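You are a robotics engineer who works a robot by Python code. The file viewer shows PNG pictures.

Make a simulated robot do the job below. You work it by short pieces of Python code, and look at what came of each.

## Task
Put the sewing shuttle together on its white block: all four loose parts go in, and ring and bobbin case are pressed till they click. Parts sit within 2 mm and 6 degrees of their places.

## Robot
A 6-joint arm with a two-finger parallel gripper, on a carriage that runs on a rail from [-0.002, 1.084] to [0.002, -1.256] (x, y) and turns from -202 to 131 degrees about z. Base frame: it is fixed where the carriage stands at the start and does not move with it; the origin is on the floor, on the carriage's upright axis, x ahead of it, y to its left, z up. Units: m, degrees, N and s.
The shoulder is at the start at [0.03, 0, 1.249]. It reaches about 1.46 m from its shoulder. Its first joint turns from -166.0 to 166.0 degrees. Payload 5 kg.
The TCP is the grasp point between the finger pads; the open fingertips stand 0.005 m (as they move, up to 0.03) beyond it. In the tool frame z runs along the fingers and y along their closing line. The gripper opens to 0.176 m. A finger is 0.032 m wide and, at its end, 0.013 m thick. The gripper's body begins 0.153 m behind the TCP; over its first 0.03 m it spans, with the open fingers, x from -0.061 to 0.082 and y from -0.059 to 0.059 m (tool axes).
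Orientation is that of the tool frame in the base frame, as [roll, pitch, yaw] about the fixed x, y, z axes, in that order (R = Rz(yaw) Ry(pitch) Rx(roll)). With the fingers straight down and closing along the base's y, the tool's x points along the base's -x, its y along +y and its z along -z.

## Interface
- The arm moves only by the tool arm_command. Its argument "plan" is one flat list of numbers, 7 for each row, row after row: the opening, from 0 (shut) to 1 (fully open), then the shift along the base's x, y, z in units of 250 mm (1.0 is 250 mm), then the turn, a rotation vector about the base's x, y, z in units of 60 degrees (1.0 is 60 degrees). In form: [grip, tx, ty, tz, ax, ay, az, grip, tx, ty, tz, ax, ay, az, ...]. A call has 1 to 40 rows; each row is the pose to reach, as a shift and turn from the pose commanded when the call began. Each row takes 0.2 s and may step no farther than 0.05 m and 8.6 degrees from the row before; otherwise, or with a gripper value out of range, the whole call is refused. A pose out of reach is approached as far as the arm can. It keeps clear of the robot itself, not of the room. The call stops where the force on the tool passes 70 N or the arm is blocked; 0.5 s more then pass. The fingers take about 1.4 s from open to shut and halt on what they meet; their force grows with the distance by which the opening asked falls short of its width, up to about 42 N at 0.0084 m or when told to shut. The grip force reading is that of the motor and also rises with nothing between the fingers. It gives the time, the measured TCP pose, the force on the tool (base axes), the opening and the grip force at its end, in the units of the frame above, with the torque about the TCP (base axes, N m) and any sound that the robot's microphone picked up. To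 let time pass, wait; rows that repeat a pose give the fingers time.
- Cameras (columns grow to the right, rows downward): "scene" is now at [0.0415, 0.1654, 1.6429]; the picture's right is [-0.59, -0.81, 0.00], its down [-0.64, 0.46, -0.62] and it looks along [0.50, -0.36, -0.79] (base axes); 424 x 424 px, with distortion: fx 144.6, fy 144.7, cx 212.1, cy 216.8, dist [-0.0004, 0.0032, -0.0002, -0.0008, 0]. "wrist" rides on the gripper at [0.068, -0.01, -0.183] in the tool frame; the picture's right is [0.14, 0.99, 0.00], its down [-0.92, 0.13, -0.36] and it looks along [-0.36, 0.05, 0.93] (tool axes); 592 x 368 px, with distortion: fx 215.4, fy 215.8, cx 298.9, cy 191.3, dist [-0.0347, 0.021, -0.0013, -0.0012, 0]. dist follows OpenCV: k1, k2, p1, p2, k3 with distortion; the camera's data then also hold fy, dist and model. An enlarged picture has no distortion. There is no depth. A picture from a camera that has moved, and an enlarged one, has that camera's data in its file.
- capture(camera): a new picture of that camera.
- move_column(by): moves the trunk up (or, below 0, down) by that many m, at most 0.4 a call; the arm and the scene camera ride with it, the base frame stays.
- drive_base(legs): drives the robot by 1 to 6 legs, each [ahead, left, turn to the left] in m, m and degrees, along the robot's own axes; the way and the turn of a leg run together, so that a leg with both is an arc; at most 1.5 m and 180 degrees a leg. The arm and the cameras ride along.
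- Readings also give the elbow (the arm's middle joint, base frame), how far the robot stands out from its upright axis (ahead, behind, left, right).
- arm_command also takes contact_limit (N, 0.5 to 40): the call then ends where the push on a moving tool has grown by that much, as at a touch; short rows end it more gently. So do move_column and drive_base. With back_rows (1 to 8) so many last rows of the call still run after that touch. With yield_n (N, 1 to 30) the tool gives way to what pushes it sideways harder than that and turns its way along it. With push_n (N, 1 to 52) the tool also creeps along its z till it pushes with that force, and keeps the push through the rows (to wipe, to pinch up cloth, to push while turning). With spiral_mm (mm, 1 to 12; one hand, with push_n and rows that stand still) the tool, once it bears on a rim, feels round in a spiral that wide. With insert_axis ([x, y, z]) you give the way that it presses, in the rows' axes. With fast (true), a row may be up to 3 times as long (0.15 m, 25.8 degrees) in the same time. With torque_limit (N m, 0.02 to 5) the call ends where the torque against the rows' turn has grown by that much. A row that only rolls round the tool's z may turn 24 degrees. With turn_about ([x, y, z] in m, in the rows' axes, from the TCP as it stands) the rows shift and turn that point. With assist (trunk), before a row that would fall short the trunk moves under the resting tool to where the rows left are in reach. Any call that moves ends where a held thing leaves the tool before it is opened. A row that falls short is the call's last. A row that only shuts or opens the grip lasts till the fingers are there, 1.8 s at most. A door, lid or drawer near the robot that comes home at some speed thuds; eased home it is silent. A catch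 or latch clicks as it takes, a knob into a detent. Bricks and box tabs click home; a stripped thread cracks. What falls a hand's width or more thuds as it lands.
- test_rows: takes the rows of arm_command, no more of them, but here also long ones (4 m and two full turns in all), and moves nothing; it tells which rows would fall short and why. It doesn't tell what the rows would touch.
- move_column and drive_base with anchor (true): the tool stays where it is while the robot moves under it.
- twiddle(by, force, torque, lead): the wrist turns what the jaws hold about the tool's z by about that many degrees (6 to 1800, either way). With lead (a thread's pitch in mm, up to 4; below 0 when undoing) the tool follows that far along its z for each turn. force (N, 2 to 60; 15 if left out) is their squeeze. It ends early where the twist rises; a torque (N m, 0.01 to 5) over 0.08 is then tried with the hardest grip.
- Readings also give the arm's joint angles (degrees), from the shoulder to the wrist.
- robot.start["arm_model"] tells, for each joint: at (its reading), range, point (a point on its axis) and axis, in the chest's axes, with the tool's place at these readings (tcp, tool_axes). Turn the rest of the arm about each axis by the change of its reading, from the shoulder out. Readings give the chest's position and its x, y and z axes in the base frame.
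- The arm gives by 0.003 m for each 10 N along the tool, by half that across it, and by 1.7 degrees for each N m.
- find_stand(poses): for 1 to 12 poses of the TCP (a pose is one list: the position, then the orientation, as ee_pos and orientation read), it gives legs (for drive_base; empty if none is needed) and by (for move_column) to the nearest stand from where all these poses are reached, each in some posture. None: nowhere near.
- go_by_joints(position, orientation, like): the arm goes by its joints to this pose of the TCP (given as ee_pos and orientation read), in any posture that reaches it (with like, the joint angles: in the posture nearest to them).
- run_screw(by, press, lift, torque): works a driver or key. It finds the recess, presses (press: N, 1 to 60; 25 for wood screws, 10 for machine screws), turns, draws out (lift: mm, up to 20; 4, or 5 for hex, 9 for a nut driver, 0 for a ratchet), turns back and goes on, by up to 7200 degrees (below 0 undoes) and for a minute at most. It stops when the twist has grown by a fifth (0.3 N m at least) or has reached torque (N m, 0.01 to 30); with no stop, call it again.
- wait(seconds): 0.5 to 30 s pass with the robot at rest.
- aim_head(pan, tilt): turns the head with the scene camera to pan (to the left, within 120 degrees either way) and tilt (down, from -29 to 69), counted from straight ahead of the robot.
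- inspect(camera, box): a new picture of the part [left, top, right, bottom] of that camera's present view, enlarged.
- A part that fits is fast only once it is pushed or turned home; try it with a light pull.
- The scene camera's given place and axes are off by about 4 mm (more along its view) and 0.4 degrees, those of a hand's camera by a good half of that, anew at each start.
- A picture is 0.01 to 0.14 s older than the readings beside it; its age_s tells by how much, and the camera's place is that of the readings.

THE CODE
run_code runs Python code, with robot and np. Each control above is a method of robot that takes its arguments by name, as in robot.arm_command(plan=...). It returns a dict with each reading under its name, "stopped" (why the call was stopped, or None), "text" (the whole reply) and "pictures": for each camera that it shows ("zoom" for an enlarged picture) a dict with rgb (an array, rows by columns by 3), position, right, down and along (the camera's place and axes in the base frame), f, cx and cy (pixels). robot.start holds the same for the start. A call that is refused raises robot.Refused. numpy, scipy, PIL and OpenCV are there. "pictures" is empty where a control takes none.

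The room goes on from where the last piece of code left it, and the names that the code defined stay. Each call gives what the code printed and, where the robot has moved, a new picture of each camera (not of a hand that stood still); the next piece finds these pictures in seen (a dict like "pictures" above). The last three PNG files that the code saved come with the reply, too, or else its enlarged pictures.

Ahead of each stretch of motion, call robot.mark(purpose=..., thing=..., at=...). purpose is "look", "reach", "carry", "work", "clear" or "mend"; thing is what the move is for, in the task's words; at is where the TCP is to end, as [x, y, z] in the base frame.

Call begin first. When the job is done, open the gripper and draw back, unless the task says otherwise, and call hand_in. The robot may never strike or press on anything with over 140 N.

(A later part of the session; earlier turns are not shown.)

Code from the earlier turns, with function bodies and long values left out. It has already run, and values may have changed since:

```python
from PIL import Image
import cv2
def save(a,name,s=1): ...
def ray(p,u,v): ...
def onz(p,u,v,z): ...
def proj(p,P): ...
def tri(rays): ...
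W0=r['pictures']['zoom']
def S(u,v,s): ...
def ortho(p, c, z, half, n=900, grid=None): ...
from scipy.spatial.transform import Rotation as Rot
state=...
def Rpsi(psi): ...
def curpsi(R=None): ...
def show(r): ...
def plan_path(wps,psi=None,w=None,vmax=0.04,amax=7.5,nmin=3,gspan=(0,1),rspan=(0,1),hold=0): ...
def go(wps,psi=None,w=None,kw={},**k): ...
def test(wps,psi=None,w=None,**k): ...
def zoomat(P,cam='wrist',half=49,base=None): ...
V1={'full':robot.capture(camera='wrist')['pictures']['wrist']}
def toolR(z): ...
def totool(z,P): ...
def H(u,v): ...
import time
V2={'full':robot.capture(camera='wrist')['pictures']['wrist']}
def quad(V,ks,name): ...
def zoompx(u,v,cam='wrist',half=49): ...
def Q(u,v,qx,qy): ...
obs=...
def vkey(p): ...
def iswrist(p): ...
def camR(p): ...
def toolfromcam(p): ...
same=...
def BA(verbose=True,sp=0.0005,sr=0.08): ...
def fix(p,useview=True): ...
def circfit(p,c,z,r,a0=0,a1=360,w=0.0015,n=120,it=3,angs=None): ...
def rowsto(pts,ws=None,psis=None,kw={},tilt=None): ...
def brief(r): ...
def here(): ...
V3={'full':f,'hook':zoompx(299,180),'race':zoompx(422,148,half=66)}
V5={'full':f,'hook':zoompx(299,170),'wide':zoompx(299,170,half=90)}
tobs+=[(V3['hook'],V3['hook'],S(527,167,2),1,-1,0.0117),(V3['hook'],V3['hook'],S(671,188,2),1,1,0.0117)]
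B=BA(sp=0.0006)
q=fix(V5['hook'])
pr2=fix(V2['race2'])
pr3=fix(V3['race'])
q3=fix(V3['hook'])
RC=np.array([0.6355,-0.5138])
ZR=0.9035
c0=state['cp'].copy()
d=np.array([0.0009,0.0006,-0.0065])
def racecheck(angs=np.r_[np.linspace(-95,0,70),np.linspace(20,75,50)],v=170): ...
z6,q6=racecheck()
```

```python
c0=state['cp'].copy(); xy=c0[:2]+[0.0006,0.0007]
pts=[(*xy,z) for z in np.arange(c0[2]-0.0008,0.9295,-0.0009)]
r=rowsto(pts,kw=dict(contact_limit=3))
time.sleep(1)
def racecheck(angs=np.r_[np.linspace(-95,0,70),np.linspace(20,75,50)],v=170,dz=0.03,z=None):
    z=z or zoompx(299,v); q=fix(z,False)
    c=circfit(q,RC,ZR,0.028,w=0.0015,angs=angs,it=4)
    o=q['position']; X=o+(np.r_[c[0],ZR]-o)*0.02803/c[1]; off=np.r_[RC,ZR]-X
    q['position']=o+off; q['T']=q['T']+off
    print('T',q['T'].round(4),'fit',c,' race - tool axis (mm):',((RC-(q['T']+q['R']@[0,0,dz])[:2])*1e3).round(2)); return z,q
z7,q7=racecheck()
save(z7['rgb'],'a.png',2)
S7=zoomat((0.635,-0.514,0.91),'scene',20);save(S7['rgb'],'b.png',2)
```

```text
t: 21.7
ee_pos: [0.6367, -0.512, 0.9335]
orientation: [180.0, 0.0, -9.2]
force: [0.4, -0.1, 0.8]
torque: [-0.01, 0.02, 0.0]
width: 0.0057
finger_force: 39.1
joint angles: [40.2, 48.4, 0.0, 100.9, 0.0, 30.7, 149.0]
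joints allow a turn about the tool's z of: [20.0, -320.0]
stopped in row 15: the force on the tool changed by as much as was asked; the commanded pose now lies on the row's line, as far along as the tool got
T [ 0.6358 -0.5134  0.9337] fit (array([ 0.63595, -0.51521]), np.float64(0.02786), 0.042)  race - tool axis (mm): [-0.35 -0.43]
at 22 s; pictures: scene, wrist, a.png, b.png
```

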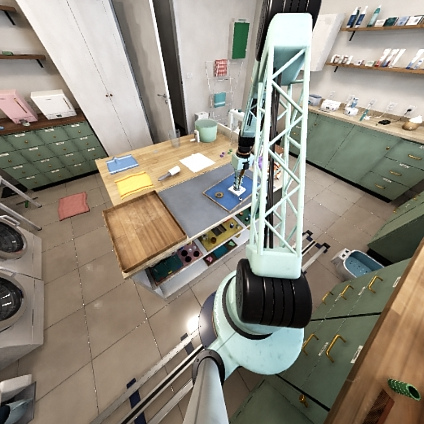

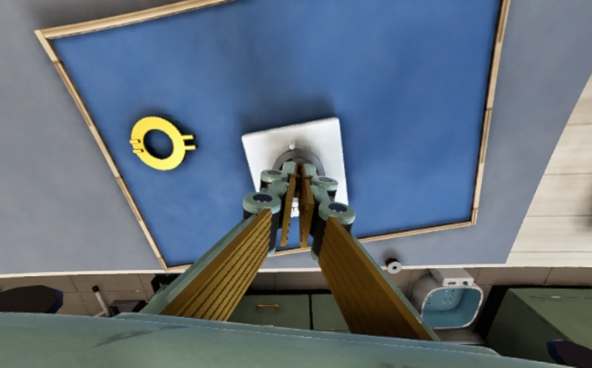

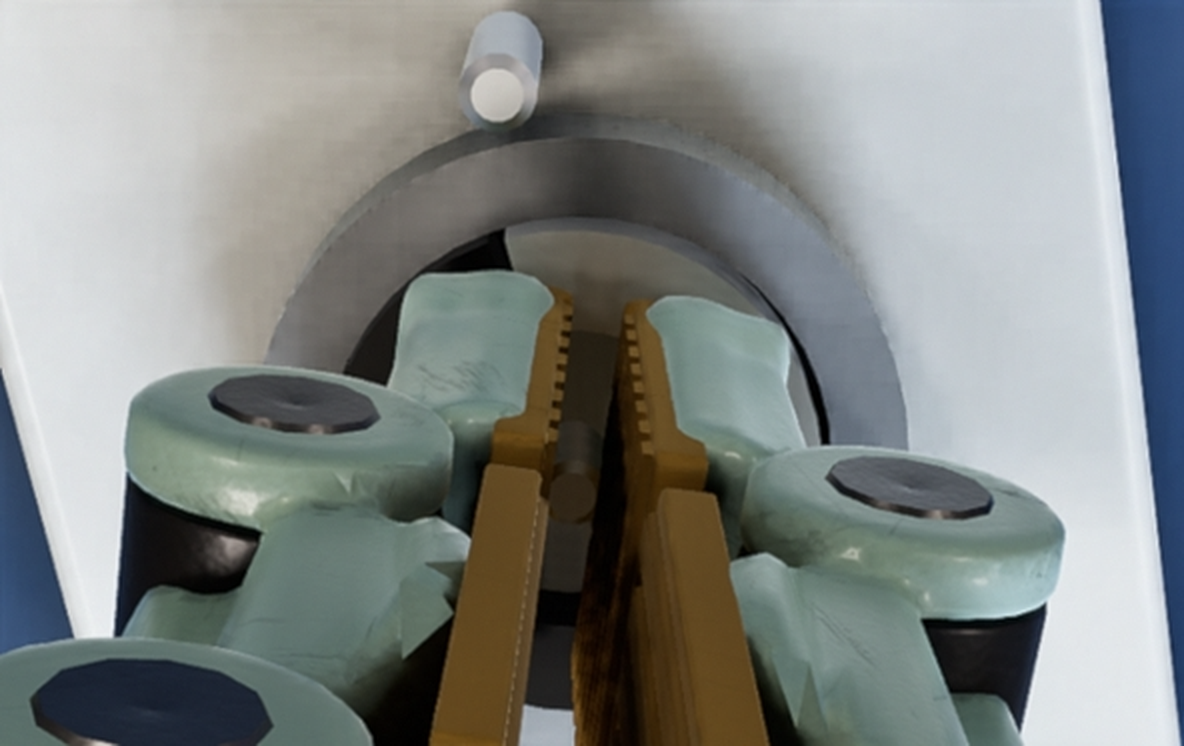

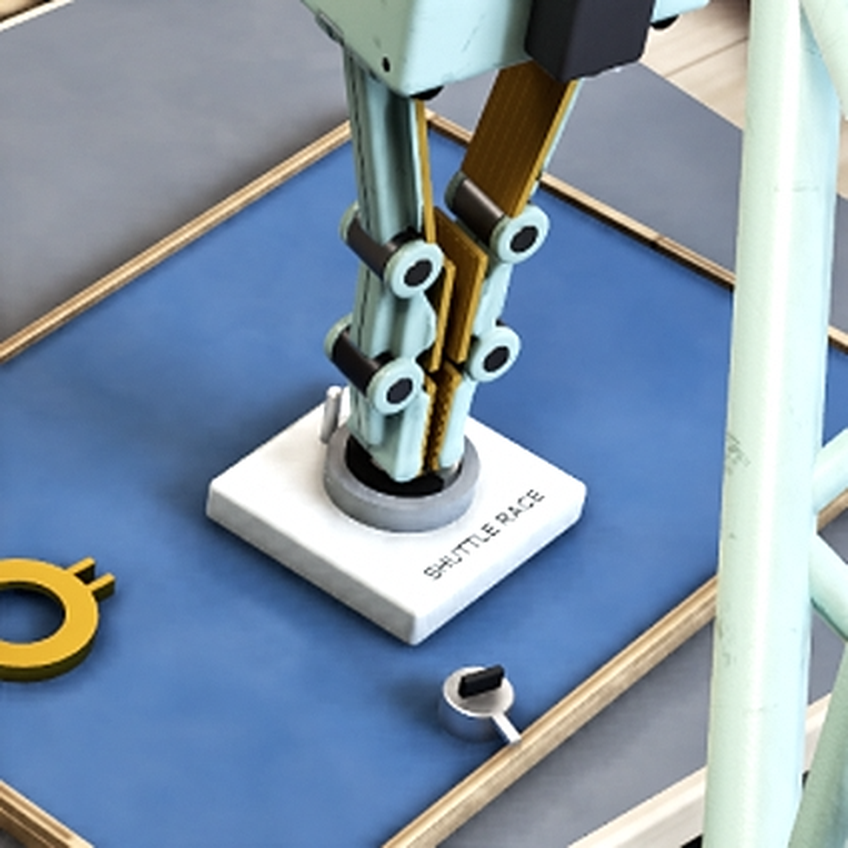

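```python
pb1=fix(V1['bob']);pb5=fix(V5['bob'])
print('bob top',circfit(pb1,(0.4907,-0.6465),0.8741,0.0105,w=0.001),circfit(pb5,(0.4907,-0.6465),0.8741,0.0105,w=0.001))
print('bob hole',circfit(pb1,(0.4907,-0.6465),0.8741,0.0032,w=0.001),circfit(pb5,(0.4907,-0.6465),0.8741,0.0032,w=0.001))
def overlay(p,curves,s=3,crop=None):
    im=np.array(Image.fromarray(p['rgb'].astype(np.uint8)).resize((p['rgb'].shape[1]*s,p['rgb'].shape[0]*s),Image.LANCZOS))
    cols=[(0,255,0),(255,0,255),(0,255,255),(255,128,0),(255,0,0)]
    for i,c in enumerate(curves):
        for u,v in (proj(p,c)+.5)*s-.5: cv2.circle(im,(int(round(u)),int(round(v))),1,cols[i%5],-1)
    if crop is not None:
        u,v=((proj(p,np.mean(curves[0],0))[0]+.5)*s).astype(int); im=np.pad(im,((crop,crop),(crop,crop),(0,0)))[v:v+2*crop,u:u+2*crop]
    return im
def circ(c,z,r,n=48): a=np.linspace(0,2*np.pi,n,endpoint=False); return np.c_[c[0]+r*np.cos(a),c[1]+r*np.sin(a),np.full(n,z)]
bc=(0.4907,-0.6465)
cs=[circ(bc,zz,0.0105) for zz in (0.8741,0.8621,0.8581)]
save(np.hstack([overlay(pb5,cs,6,350),overlay(fix(W0),cs,12,350)]),'a.png')
pg=[fix(V1['ring']),fix(V2['ring2']),fix(V5['ring'])]
for p in pg: print('ring',circfit(p,(0.6688,-0.364),0.8823,0.028),circfit(p,(0.6688,-0.364),0.8823,0.0163))
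cs=[circ((0.6688,-0.364),zz,0.028,90) for zz in (0.8823,0.8763,0.8723)]
save(np.hstack([overlay(pg[1],cs,2,420),overlay(pg[2],cs,2,420)]),'b.png')
save(np.hstack([ortho(pg[2],(0.6688,-0.37),0.8823,0.04,800,0.005),ortho(fix(V1['case']),(0.535,-0.467),0.8885,0.03,800,0.005)]),'c.png')
```

```text
bob top (array([ 0.49062, -0.64659]), np.float64(0.01021), 0.022) (array([ 0.49059, -0.64652]), np.float64(0.01024), 0.038)
bob hole (array([ 0.49061, -0.64657]), np.float64(0.0032), 0.02) (array([ 0.49059, -0.64651]), np.float64(0.00318), 0.038)
ring (array([ 0.66931, -0.36431]), np.float64(0.02809), 0.04) (array([ 0.66929, -0.3643 ]), np.float64(0.01641), 0.024)
ring (array([ 0.66915, -0.36431]), np.float64(0.02801), 0.039) (array([ 0.66916, -0.36429]), np.float64(0.01641), 0.022)
ring (array([ 0.669  , -0.36404]), np.float64(0.0281), 0.039) (array([ 0.66901, -0.36403]), np.float64(0.01643), 0.021)
at 22 s; pictures: a.png, b.png, c.png
```

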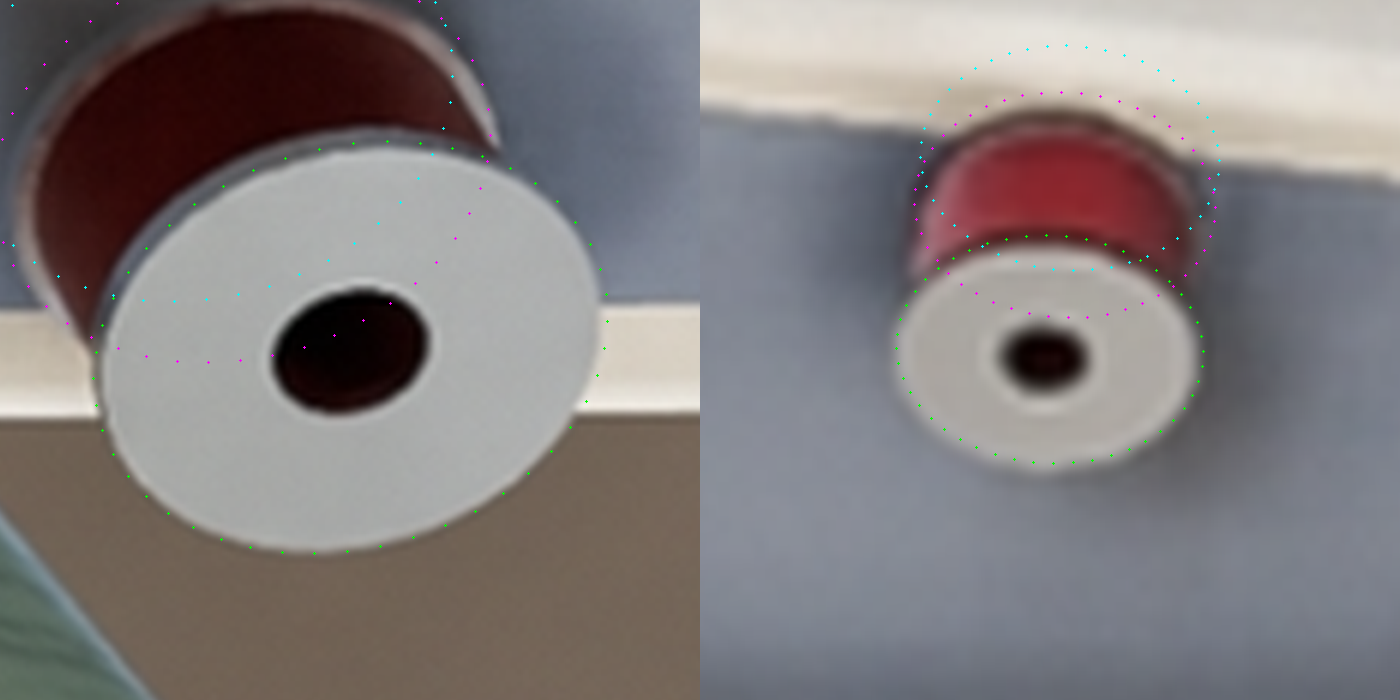

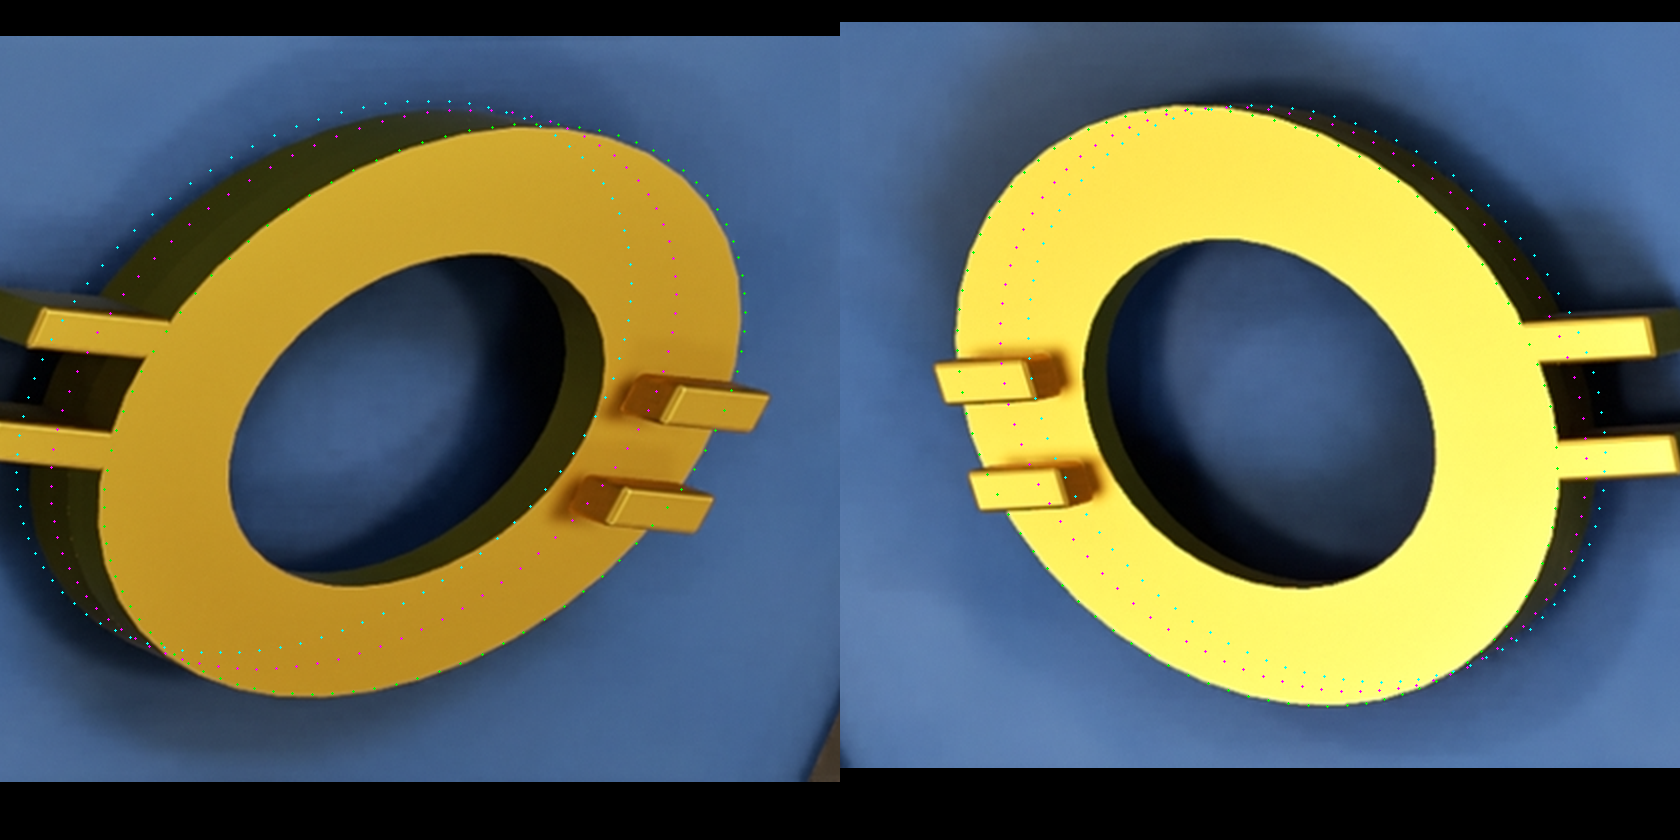

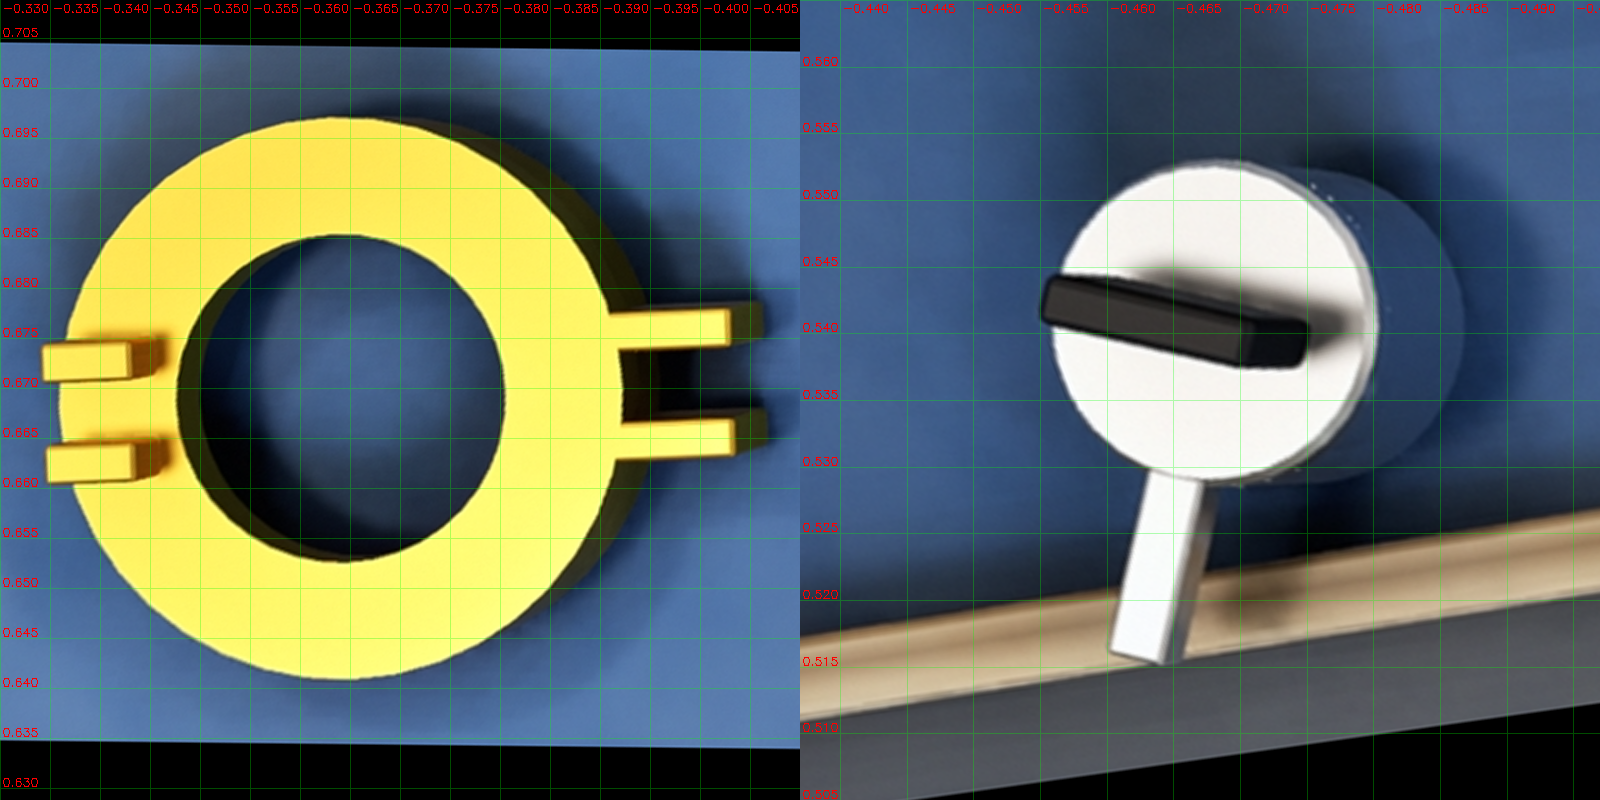

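```python
robot.mark(purpose='clear',thing='shuttle hook',at=[0.6367,-0.512,0.945])
c0=state['cp'].copy()
r=rowsto([c0+[0,0,0.0003]],ws=[0.016])
assert r['width']>0.012
robot.mark(purpose='reach',thing='bobbin',at=[0.4906,-0.6465,0.896])
r=go([(c0[0],c0[1],0.985),(0.4906,-0.6465,0.965),(0.4906,-0.6465,0.916)],-160,0.034,vmax=0.035,rspan=(0.2,0.9),gspan=(0.15,0.6))
time.sleep(1)
f=here()
V8={'full':f,'bob':zoomat((0.4906,-0.6465,0.8741),base=f),'race':zoomat((*RC,0.905),base=f)}
q=fix(V8['bob']); print(circfit(q,(0.4906,-0.6465),0.8741,0.0102,w=0.002,it=4),circfit(q,(0.4906,-0.6465),0.8741,0.0032,w=0.002,it=4))
S8=zoomat((0.635,-0.514,0.91),'scene',18)
save(V8['bob']['rgb'],'a.png',2);save(V8['race']['rgb'],'b.png',2);save(S8['rgb'],'c.png',2)
```

```text
t: 22.3
ee_pos: [0.6367, -0.512, 0.934]
orientation: [180.0, 0.0, -9.2]
force: [0.0, 0.1, 1.0]
torque: [0.01, -0.02, 0.01]
width: 0.0153
finger_force: 0.1
joint angles: [40.2, 48.3, 0.0, 100.9, -0.1, 30.7, 149.0]
joints allow a turn about the tool's z of: [20.0, -320.0]
11 rows
t: 25.0
ee_pos: [0.4915, -0.6475, 0.9148]
orientation: [-179.9, 0.1, 20.0]
force: [0.3, 1.0, 0.3]
torque: [-0.03, -0.02, 0.02]
width: 0.0348
finger_force: 0.0
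joint angles: [54.6, 49.7, 0.0, 100.8, -0.1, 29.5, 105.5]
elbow: [0.3323, -0.4278, 1.6349]
joints allow a turn about the tool's z of: [60.0, -270.0]
trunk travel left (down, up): [-0.216, 0.134]
robot x, y, heading: [-0.0021, -0.0024, 0.3]
stands out: [0.574, 0.247, 1.314, 1.486]
chest position: [0.0, -0.0, 1.2483]
chest axes: [[1.0, 0.0, 0.0001], [0.0, 1.0, -0.0001], [-0.0001, 0.0001, 1.0]]
head pan, tilt: [-36.0, 51.9]
TCP by camera [ 0.4902 -0.6484  0.9161] [-1.7989e+02  1.6000e-01  2.0000e+01]
(array([ 0.4907 , -0.64722]), np.float64(0.01027), 0.038) (array([ 0.49069, -0.64722]), np.float64(0.00322), 0.02)
at 25 s; pictures: scene, wrist, a.png, b.png, c.png
```

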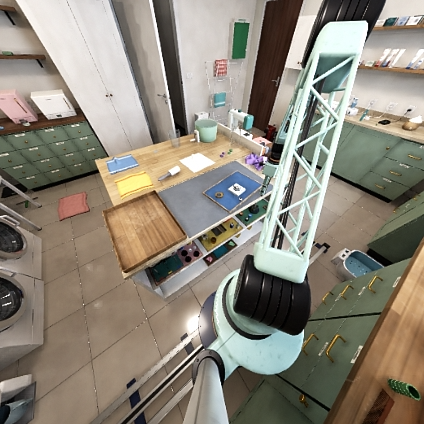

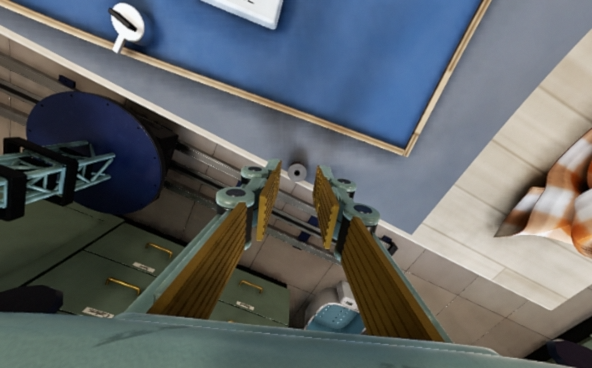

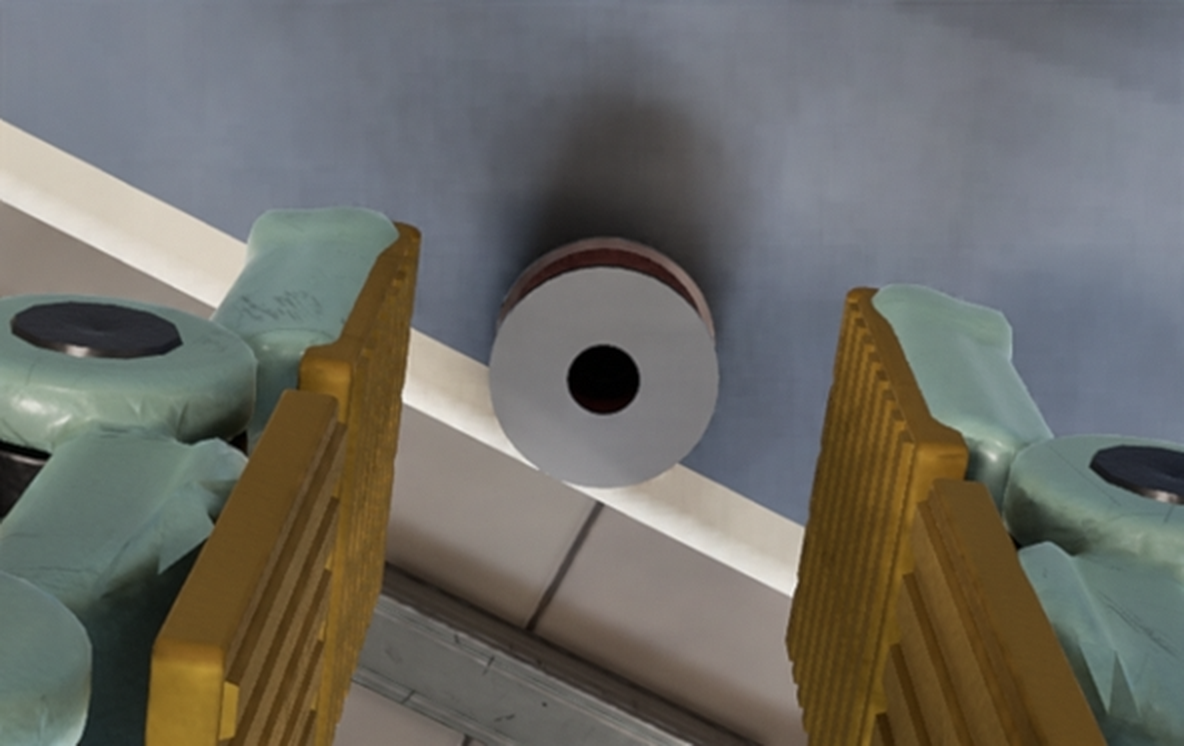

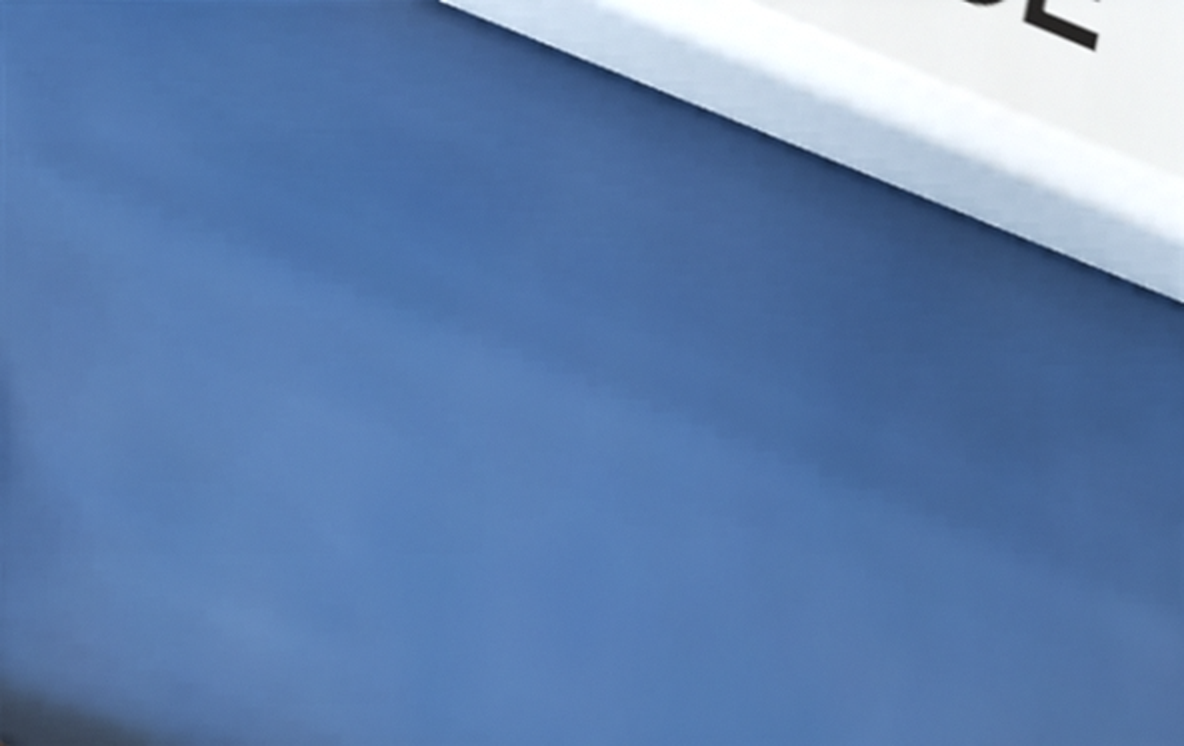

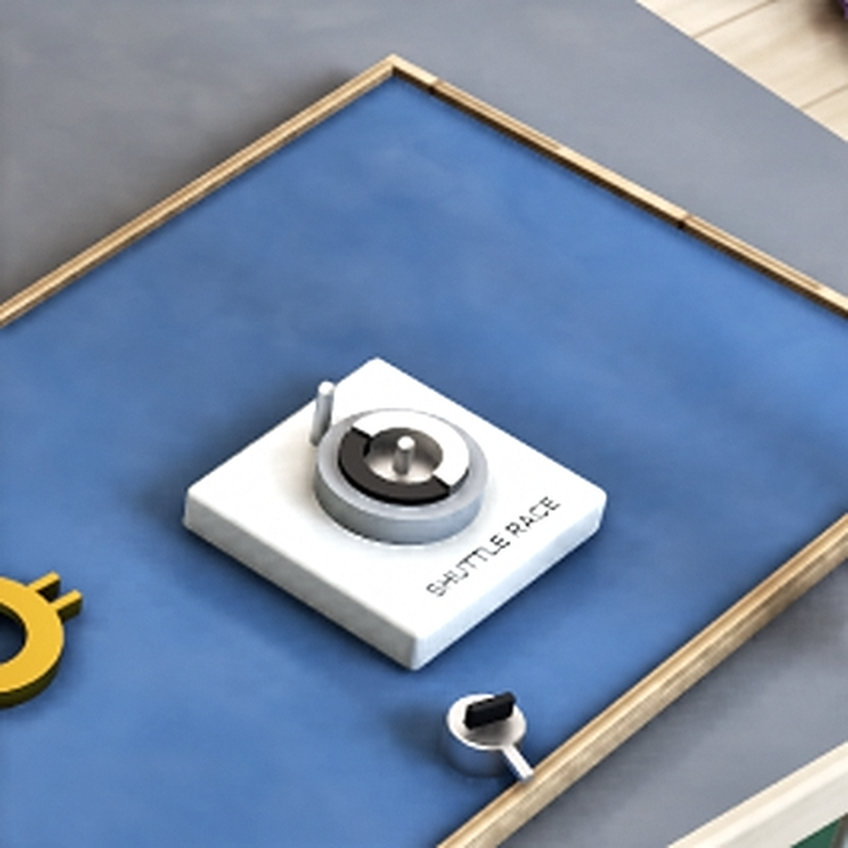

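```python
V8['case']=zoompx(126,30)
c0=state['cp'].copy(); e=c0+[0.0007,0.0012,-0.0190]
r=rowsto([c0+(e-c0)*np.array([min(1,2*s),min(1,2*s),s]) for s in (0.2,0.5,0.8,0.96,1.0,1.0)],ws=[0.034,0.032,0.030,0.030,0.030,0.030])
time.sleep(0.5)
z=zoompx(299,180); q=fix(z); c=circfit(q,(0.4906,-0.6465),0.8741,0.0102,w=0.002,it=4)
o=q['position']; X=o+(np.r_[c[0],0.8741]-o)*0.010225/c[1]; d=q['R'].T@(X-q['T']); print(q['T'],c,d)
if abs(d[1])<0.0015 and abs(d[0])<0.002 and 0.0195<d[2]<0.0235:
    r=rowsto([state['cp']],ws=[0.013])
    z9=zoompx(299,180); q=fix(z9); c=circfit(q,(0.4906,-0.6465),0.8741,0.0102,w=0.002,it=4); print(c,circfit(q,(0.4906,-0.6465),0.8741,0.0032,w=0.002,it=4),q['T'])
    save(z9['rgb'],'a.png',2)
else: save(z['rgb'],'a.png',2)
save(V8['case']['rgb'],'b.png',2)
```

```text
t: 26.4
ee_pos: [0.4919, -0.6468, 0.8954]
orientation: [-179.9, 0.1, 20.0]
force: [0.1, 0.7, -0.2]
torque: [0.01, 0.03, -0.01]
width: 0.0303
finger_force: 0.1
joint angles: [54.5, 51.1, 0.0, 100.8, -0.1, 28.2, 105.6]
joints allow a turn about the tool's z of: [60.0, -270.0]
[ 0.49218086 -0.64889289  0.89556615] (array([ 0.49268, -0.64815]), np.float64(0.0102), 0.022) [ 0.0005859  -0.00048736  0.02196112]
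t: 27.6
ee_pos: [0.4919, -0.6468, 0.8954]
orientation: [-179.9, 0.1, 20.0]
force: [0.2, 0.8, 0.1]
mean force: [0.04, -0.24, 0.32]
torque: [0.0, 0.0, 0.01]
width: 0.0195
finger_force: 24.9
joint angles: [54.5, 51.1, 0.0, 100.8, -0.1, 28.2, 105.6]
joints allow a turn about the tool's z of: [60.0, -270.0]
(array([ 0.49207, -0.64748]), np.float64(0.01092), 0.296) (array([ 0.49019, -0.64653]), np.float64(0.00326), 0.252) [ 0.49218459 -0.64891448  0.89566885]
at 28 s; pictures: scene, wrist, a.png, b.png
```

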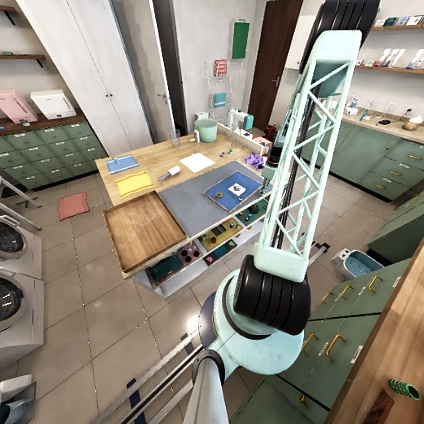

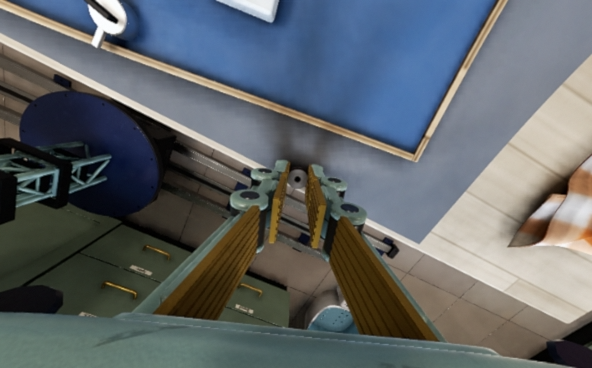

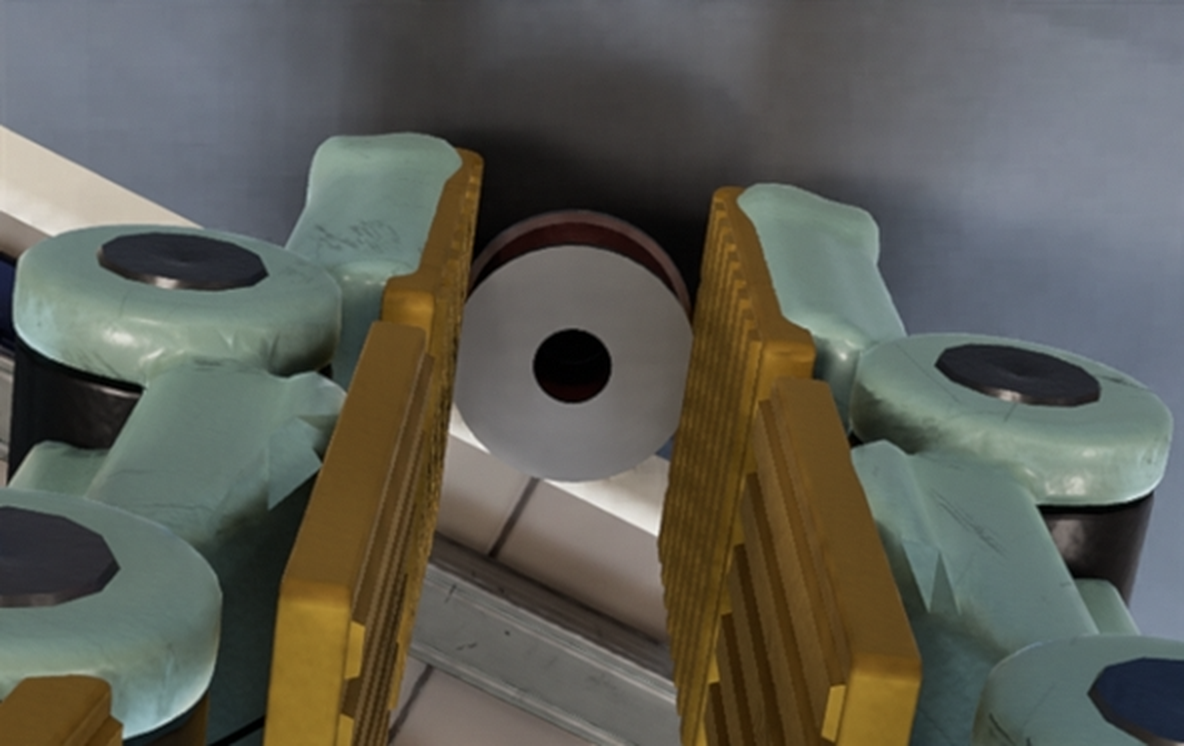

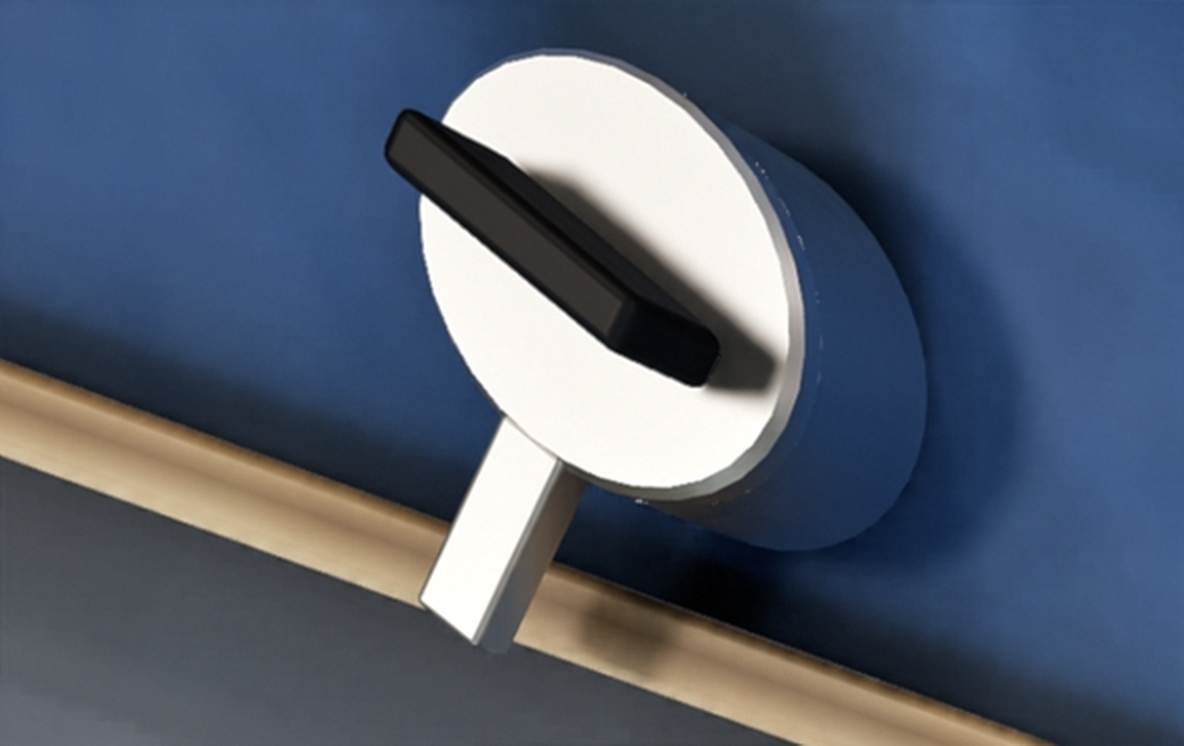

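```python
robot.mark(purpose='carry',thing='bobbin',at=[0.6355,-0.5138,0.934])
c0=state['cp'].copy()
r=go([(c0[0],c0[1],0.965),(0.635,-0.5138,0.985),(0.635,-0.5138,0.950)],-135,vmax=0.03,rspan=(0.15,0.85))
time.sleep(1)
ang=np.r_[np.linspace(-40,0,40),np.linspace(20,125,80)]
z10,q10=racecheck(ang)
def inhand(q,dz,r,d0=(0.0005,0),**k):
    X=q['T']+q['R']@[d0[0],d0[1],dz]; c=circfit(q,X,X[2],r,**k); P=np.r_[c[0],X[2]]; print('held',c,'tool',(q['R'].T@(P-q['T'])*1e3).round(2)); return P
inhand(fix(z9),0.022,0.0032,w=0.001)
Pb=inhand(q10,0.022,0.0032,w=0.001)
save(z10['rgb'],'a.png',2)
save(ortho(q10,RC,0.9073,0.04,1000,0.005),'b.png')
```

```text
12 rows
t: 30.5
ee_pos: [0.6335, -0.5155, 0.9497]
orientation: [-179.8, -0.1, 45.0]
force: [-0.9, -0.1, 0.5]
torque: [0.0, -0.01, 0.03]
width: 0.0195
finger_force: 24.5
joint angles: [40.5, 47.3, 0.0, 100.7, 0.3, 32.3, 94.3]
elbow: [0.4166, -0.3266, 1.6559]
joints allow a turn about the tool's z of: [70.0, -260.0]
trunk travel left (down, up): [-0.216, 0.134]
robot x, y, heading: [-0.0021, -0.0024, 0.3]
stands out: [0.707, 0.247, 1.314, 1.486]
chest position: [-0.0001, -0.0, 1.2483]
chest axes: [[1.0, 0.0, 0.0001], [0.0, 1.0, -0.0001], [-0.0001, 0.0001, 1.0]]
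head pan, tilt: [-36.0, 51.9]
T [ 0.6361 -0.5144  0.9634] fit (array([ 0.63801, -0.51383]), np.float64(0.02632), 0.274)  race - tool axis (mm): [-0.55  0.54]
held (array([ 0.49261, -0.64857]), np.float64(0.00321), 0.02) tool [ 0.54 -0.16 22.  ]
held (array([ 0.63635, -0.51387]), np.float64(0.00322), 0.021) tool [ 0.55 -0.15 22.  ]
at 30 s; pictures: scene, wrist, a.png, b.png
```

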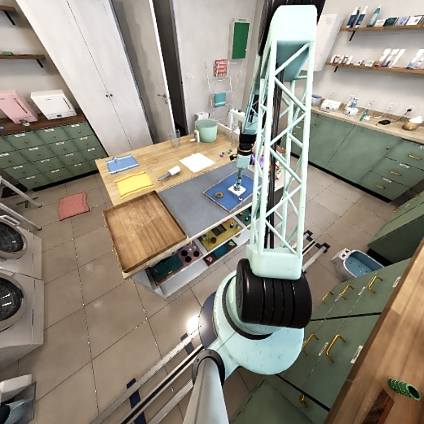

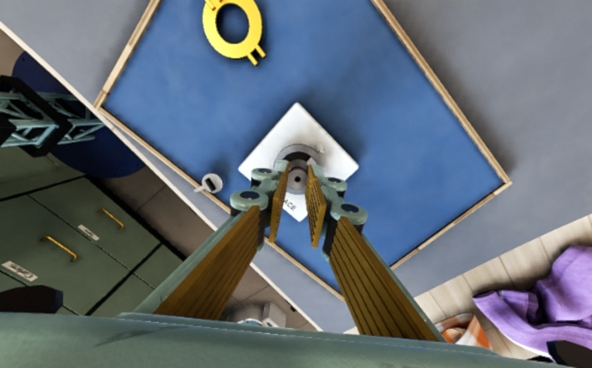

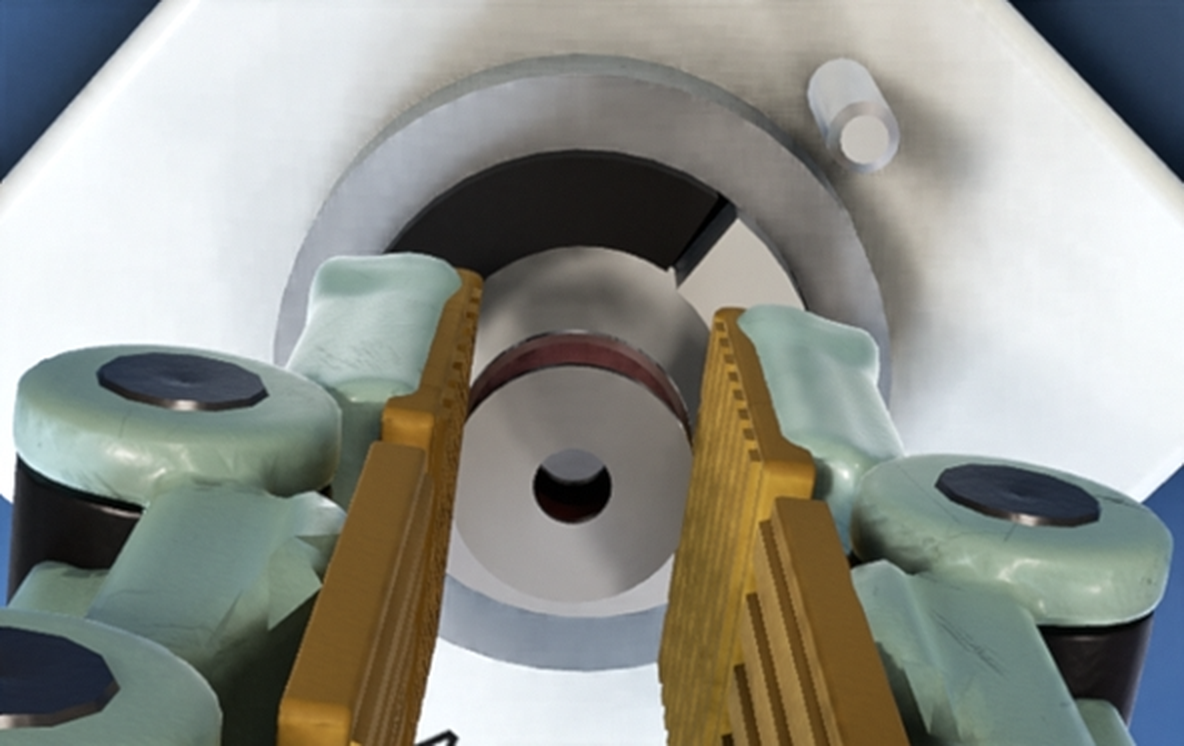

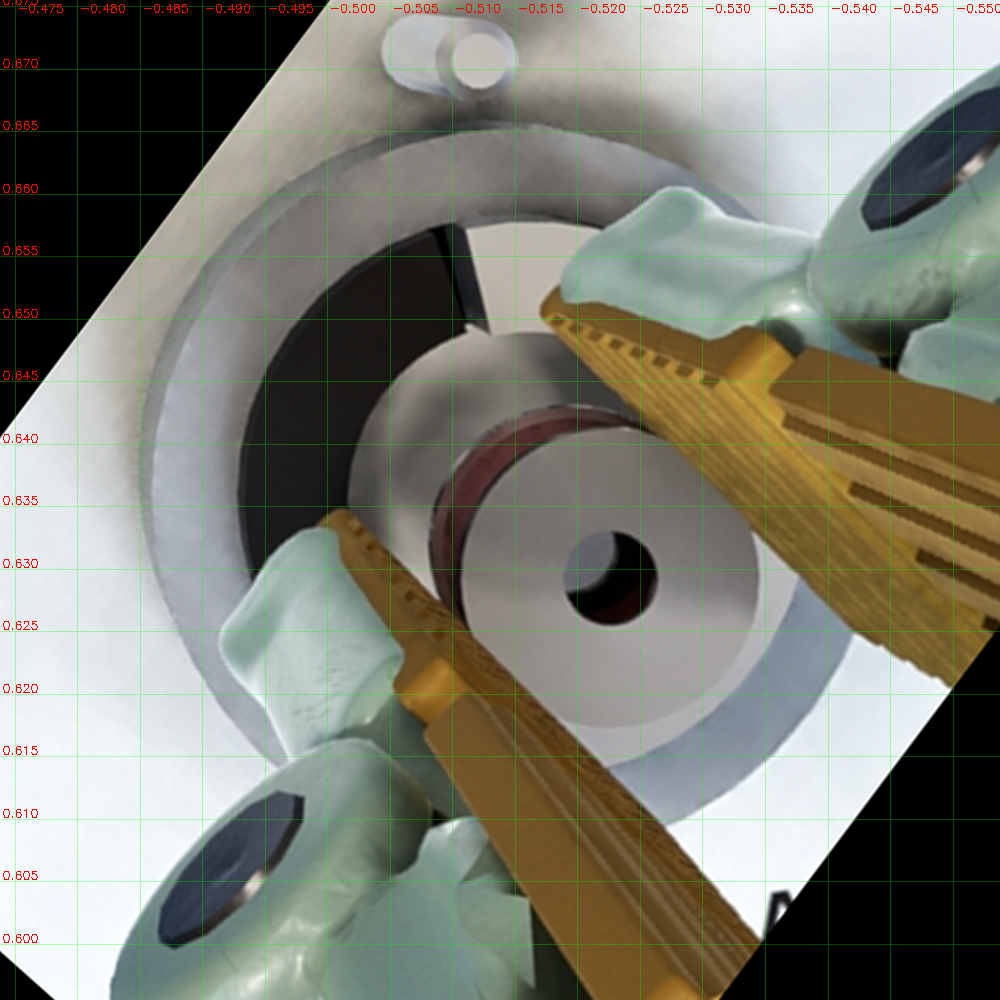

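```python
PIN=B['P']['pin'].copy()
def shiftcam(q,off): q['position']=q['position']+off; q['T']=q['T']+off
def locate(z,pinuv,angs,zz=ZR,rr=0.02803,C=None):
    C=RC if C is None else C
    q=fix(z,False); shiftcam(q,PIN-onz(q,*pinuv,PIN[2]))
    for _ in range(2):
        c=circfit(q,C,zz,rr,w=0.0008,angs=angs,it=3)
        o=q['position']; X=o+(np.r_[c[0],zz]-o)*rr/c[1]; shiftcam(q,np.r_[C,zz]-X)
    print('T',q['T'].round(4),Rot.from_matrix(q['R']).as_euler('xyz',degrees=True).round(2),'fit',c,'pin resid',((onz(q,*pinuv,PIN[2])-PIN)*1e3).round(2)); return q
ang=np.r_[np.linspace(-25,130,120),np.linspace(200,255,70)]
q10=locate(z10,S(864,139,2),ang)
Pb=inhand(q10,0.022,0.0032,w=0.001)
print('hook',circfit(q10,RC,0.9068,0.02095,w=0.0006,angs=np.r_[np.linspace(-14,12,30),np.linspace(190,265,60)]))
print('hole bottom',Pb+q10['R']@[0,0,0.011])
save(ortho(q10,RC,0.9068,0.04,1000,0.005),'b.png')
```

```text
T [ 0.6339 -0.5152  0.9501] [-1.7981e+02 -2.0000e-02  4.4940e+01] fit (array([ 0.6355, -0.5138]), np.float64(0.02802), 0.04) pin resid [ 0.08 -0.03  0.  ]
held (array([ 0.6341 , -0.51468]), np.float64(0.00322), 0.021) tool [ 0.54 -0.16 22.  ]
hook (array([ 0.63564, -0.51422]), np.float64(0.02101), 0.039)
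hole bottom [ 0.63407791 -0.51465123  0.91711531]
at 30 s; pictures: b.png
```

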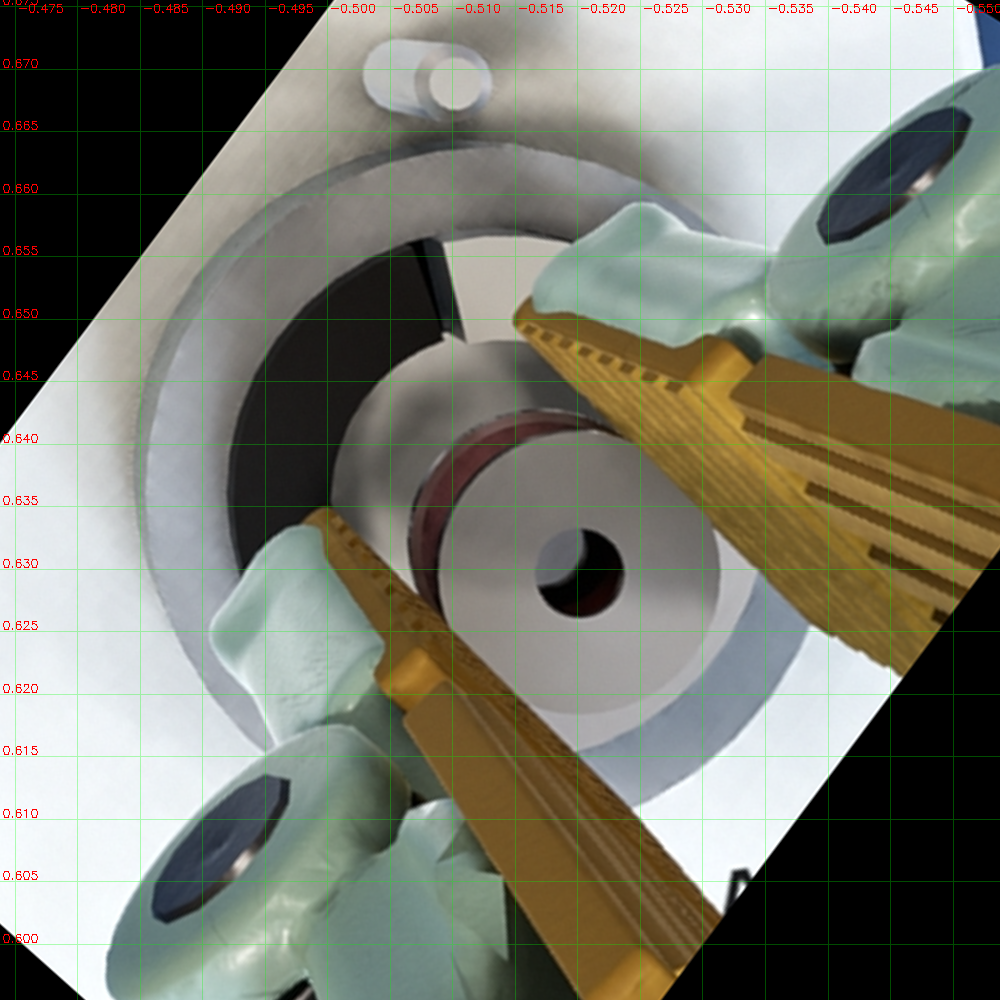

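```python
V10={'ring':zoompx(234,34),'case':zoompx(211,184)}
c0=state['cp'].copy(); xy=c0[:2]+[0.0016,0.0007]
pts=[(*xy,z) for z in [0.949,0.948,0.947,0.946,0.945,0.944,0.9428,0.9415,0.940,0.9385,0.937,0.9358,0.9348,0.934,0.9332,0.9324,0.9316,0.9308,0.930]]
r=rowsto(pts,kw=dict(contact_limit=3))
if r['stopped']: state['cp'][:2]=xy
time.sleep(1)
z11=zoompx(299,170); save(z11['rgb'],'a.png',2)
S11=zoomat((0.635,-0.514,0.91),'scene',18);save(S11['rgb'],'b.png',2)
```

```text
t: 34.2
ee_pos: [0.6361, -0.5144, 0.9332]
orientation: [179.8, -0.1, 45.0]
force: [0.1, 0.4, 0.2]
torque: [-0.02, -0.01, 0.0]
width: 0.0195
finger_force: 24.9
joint angles: [40.4, 48.3, 0.0, 100.9, 0.3, 30.6, 94.5]
joints allow a turn about the tool's z of: [70.0, -260.0]
stopped in row 16: the force on the tool changed by as much as was asked; the commanded pose now lies on the row's line, as far along as the tool got
at 34 s; pictures: scene, wrist, a.png, b.png
```

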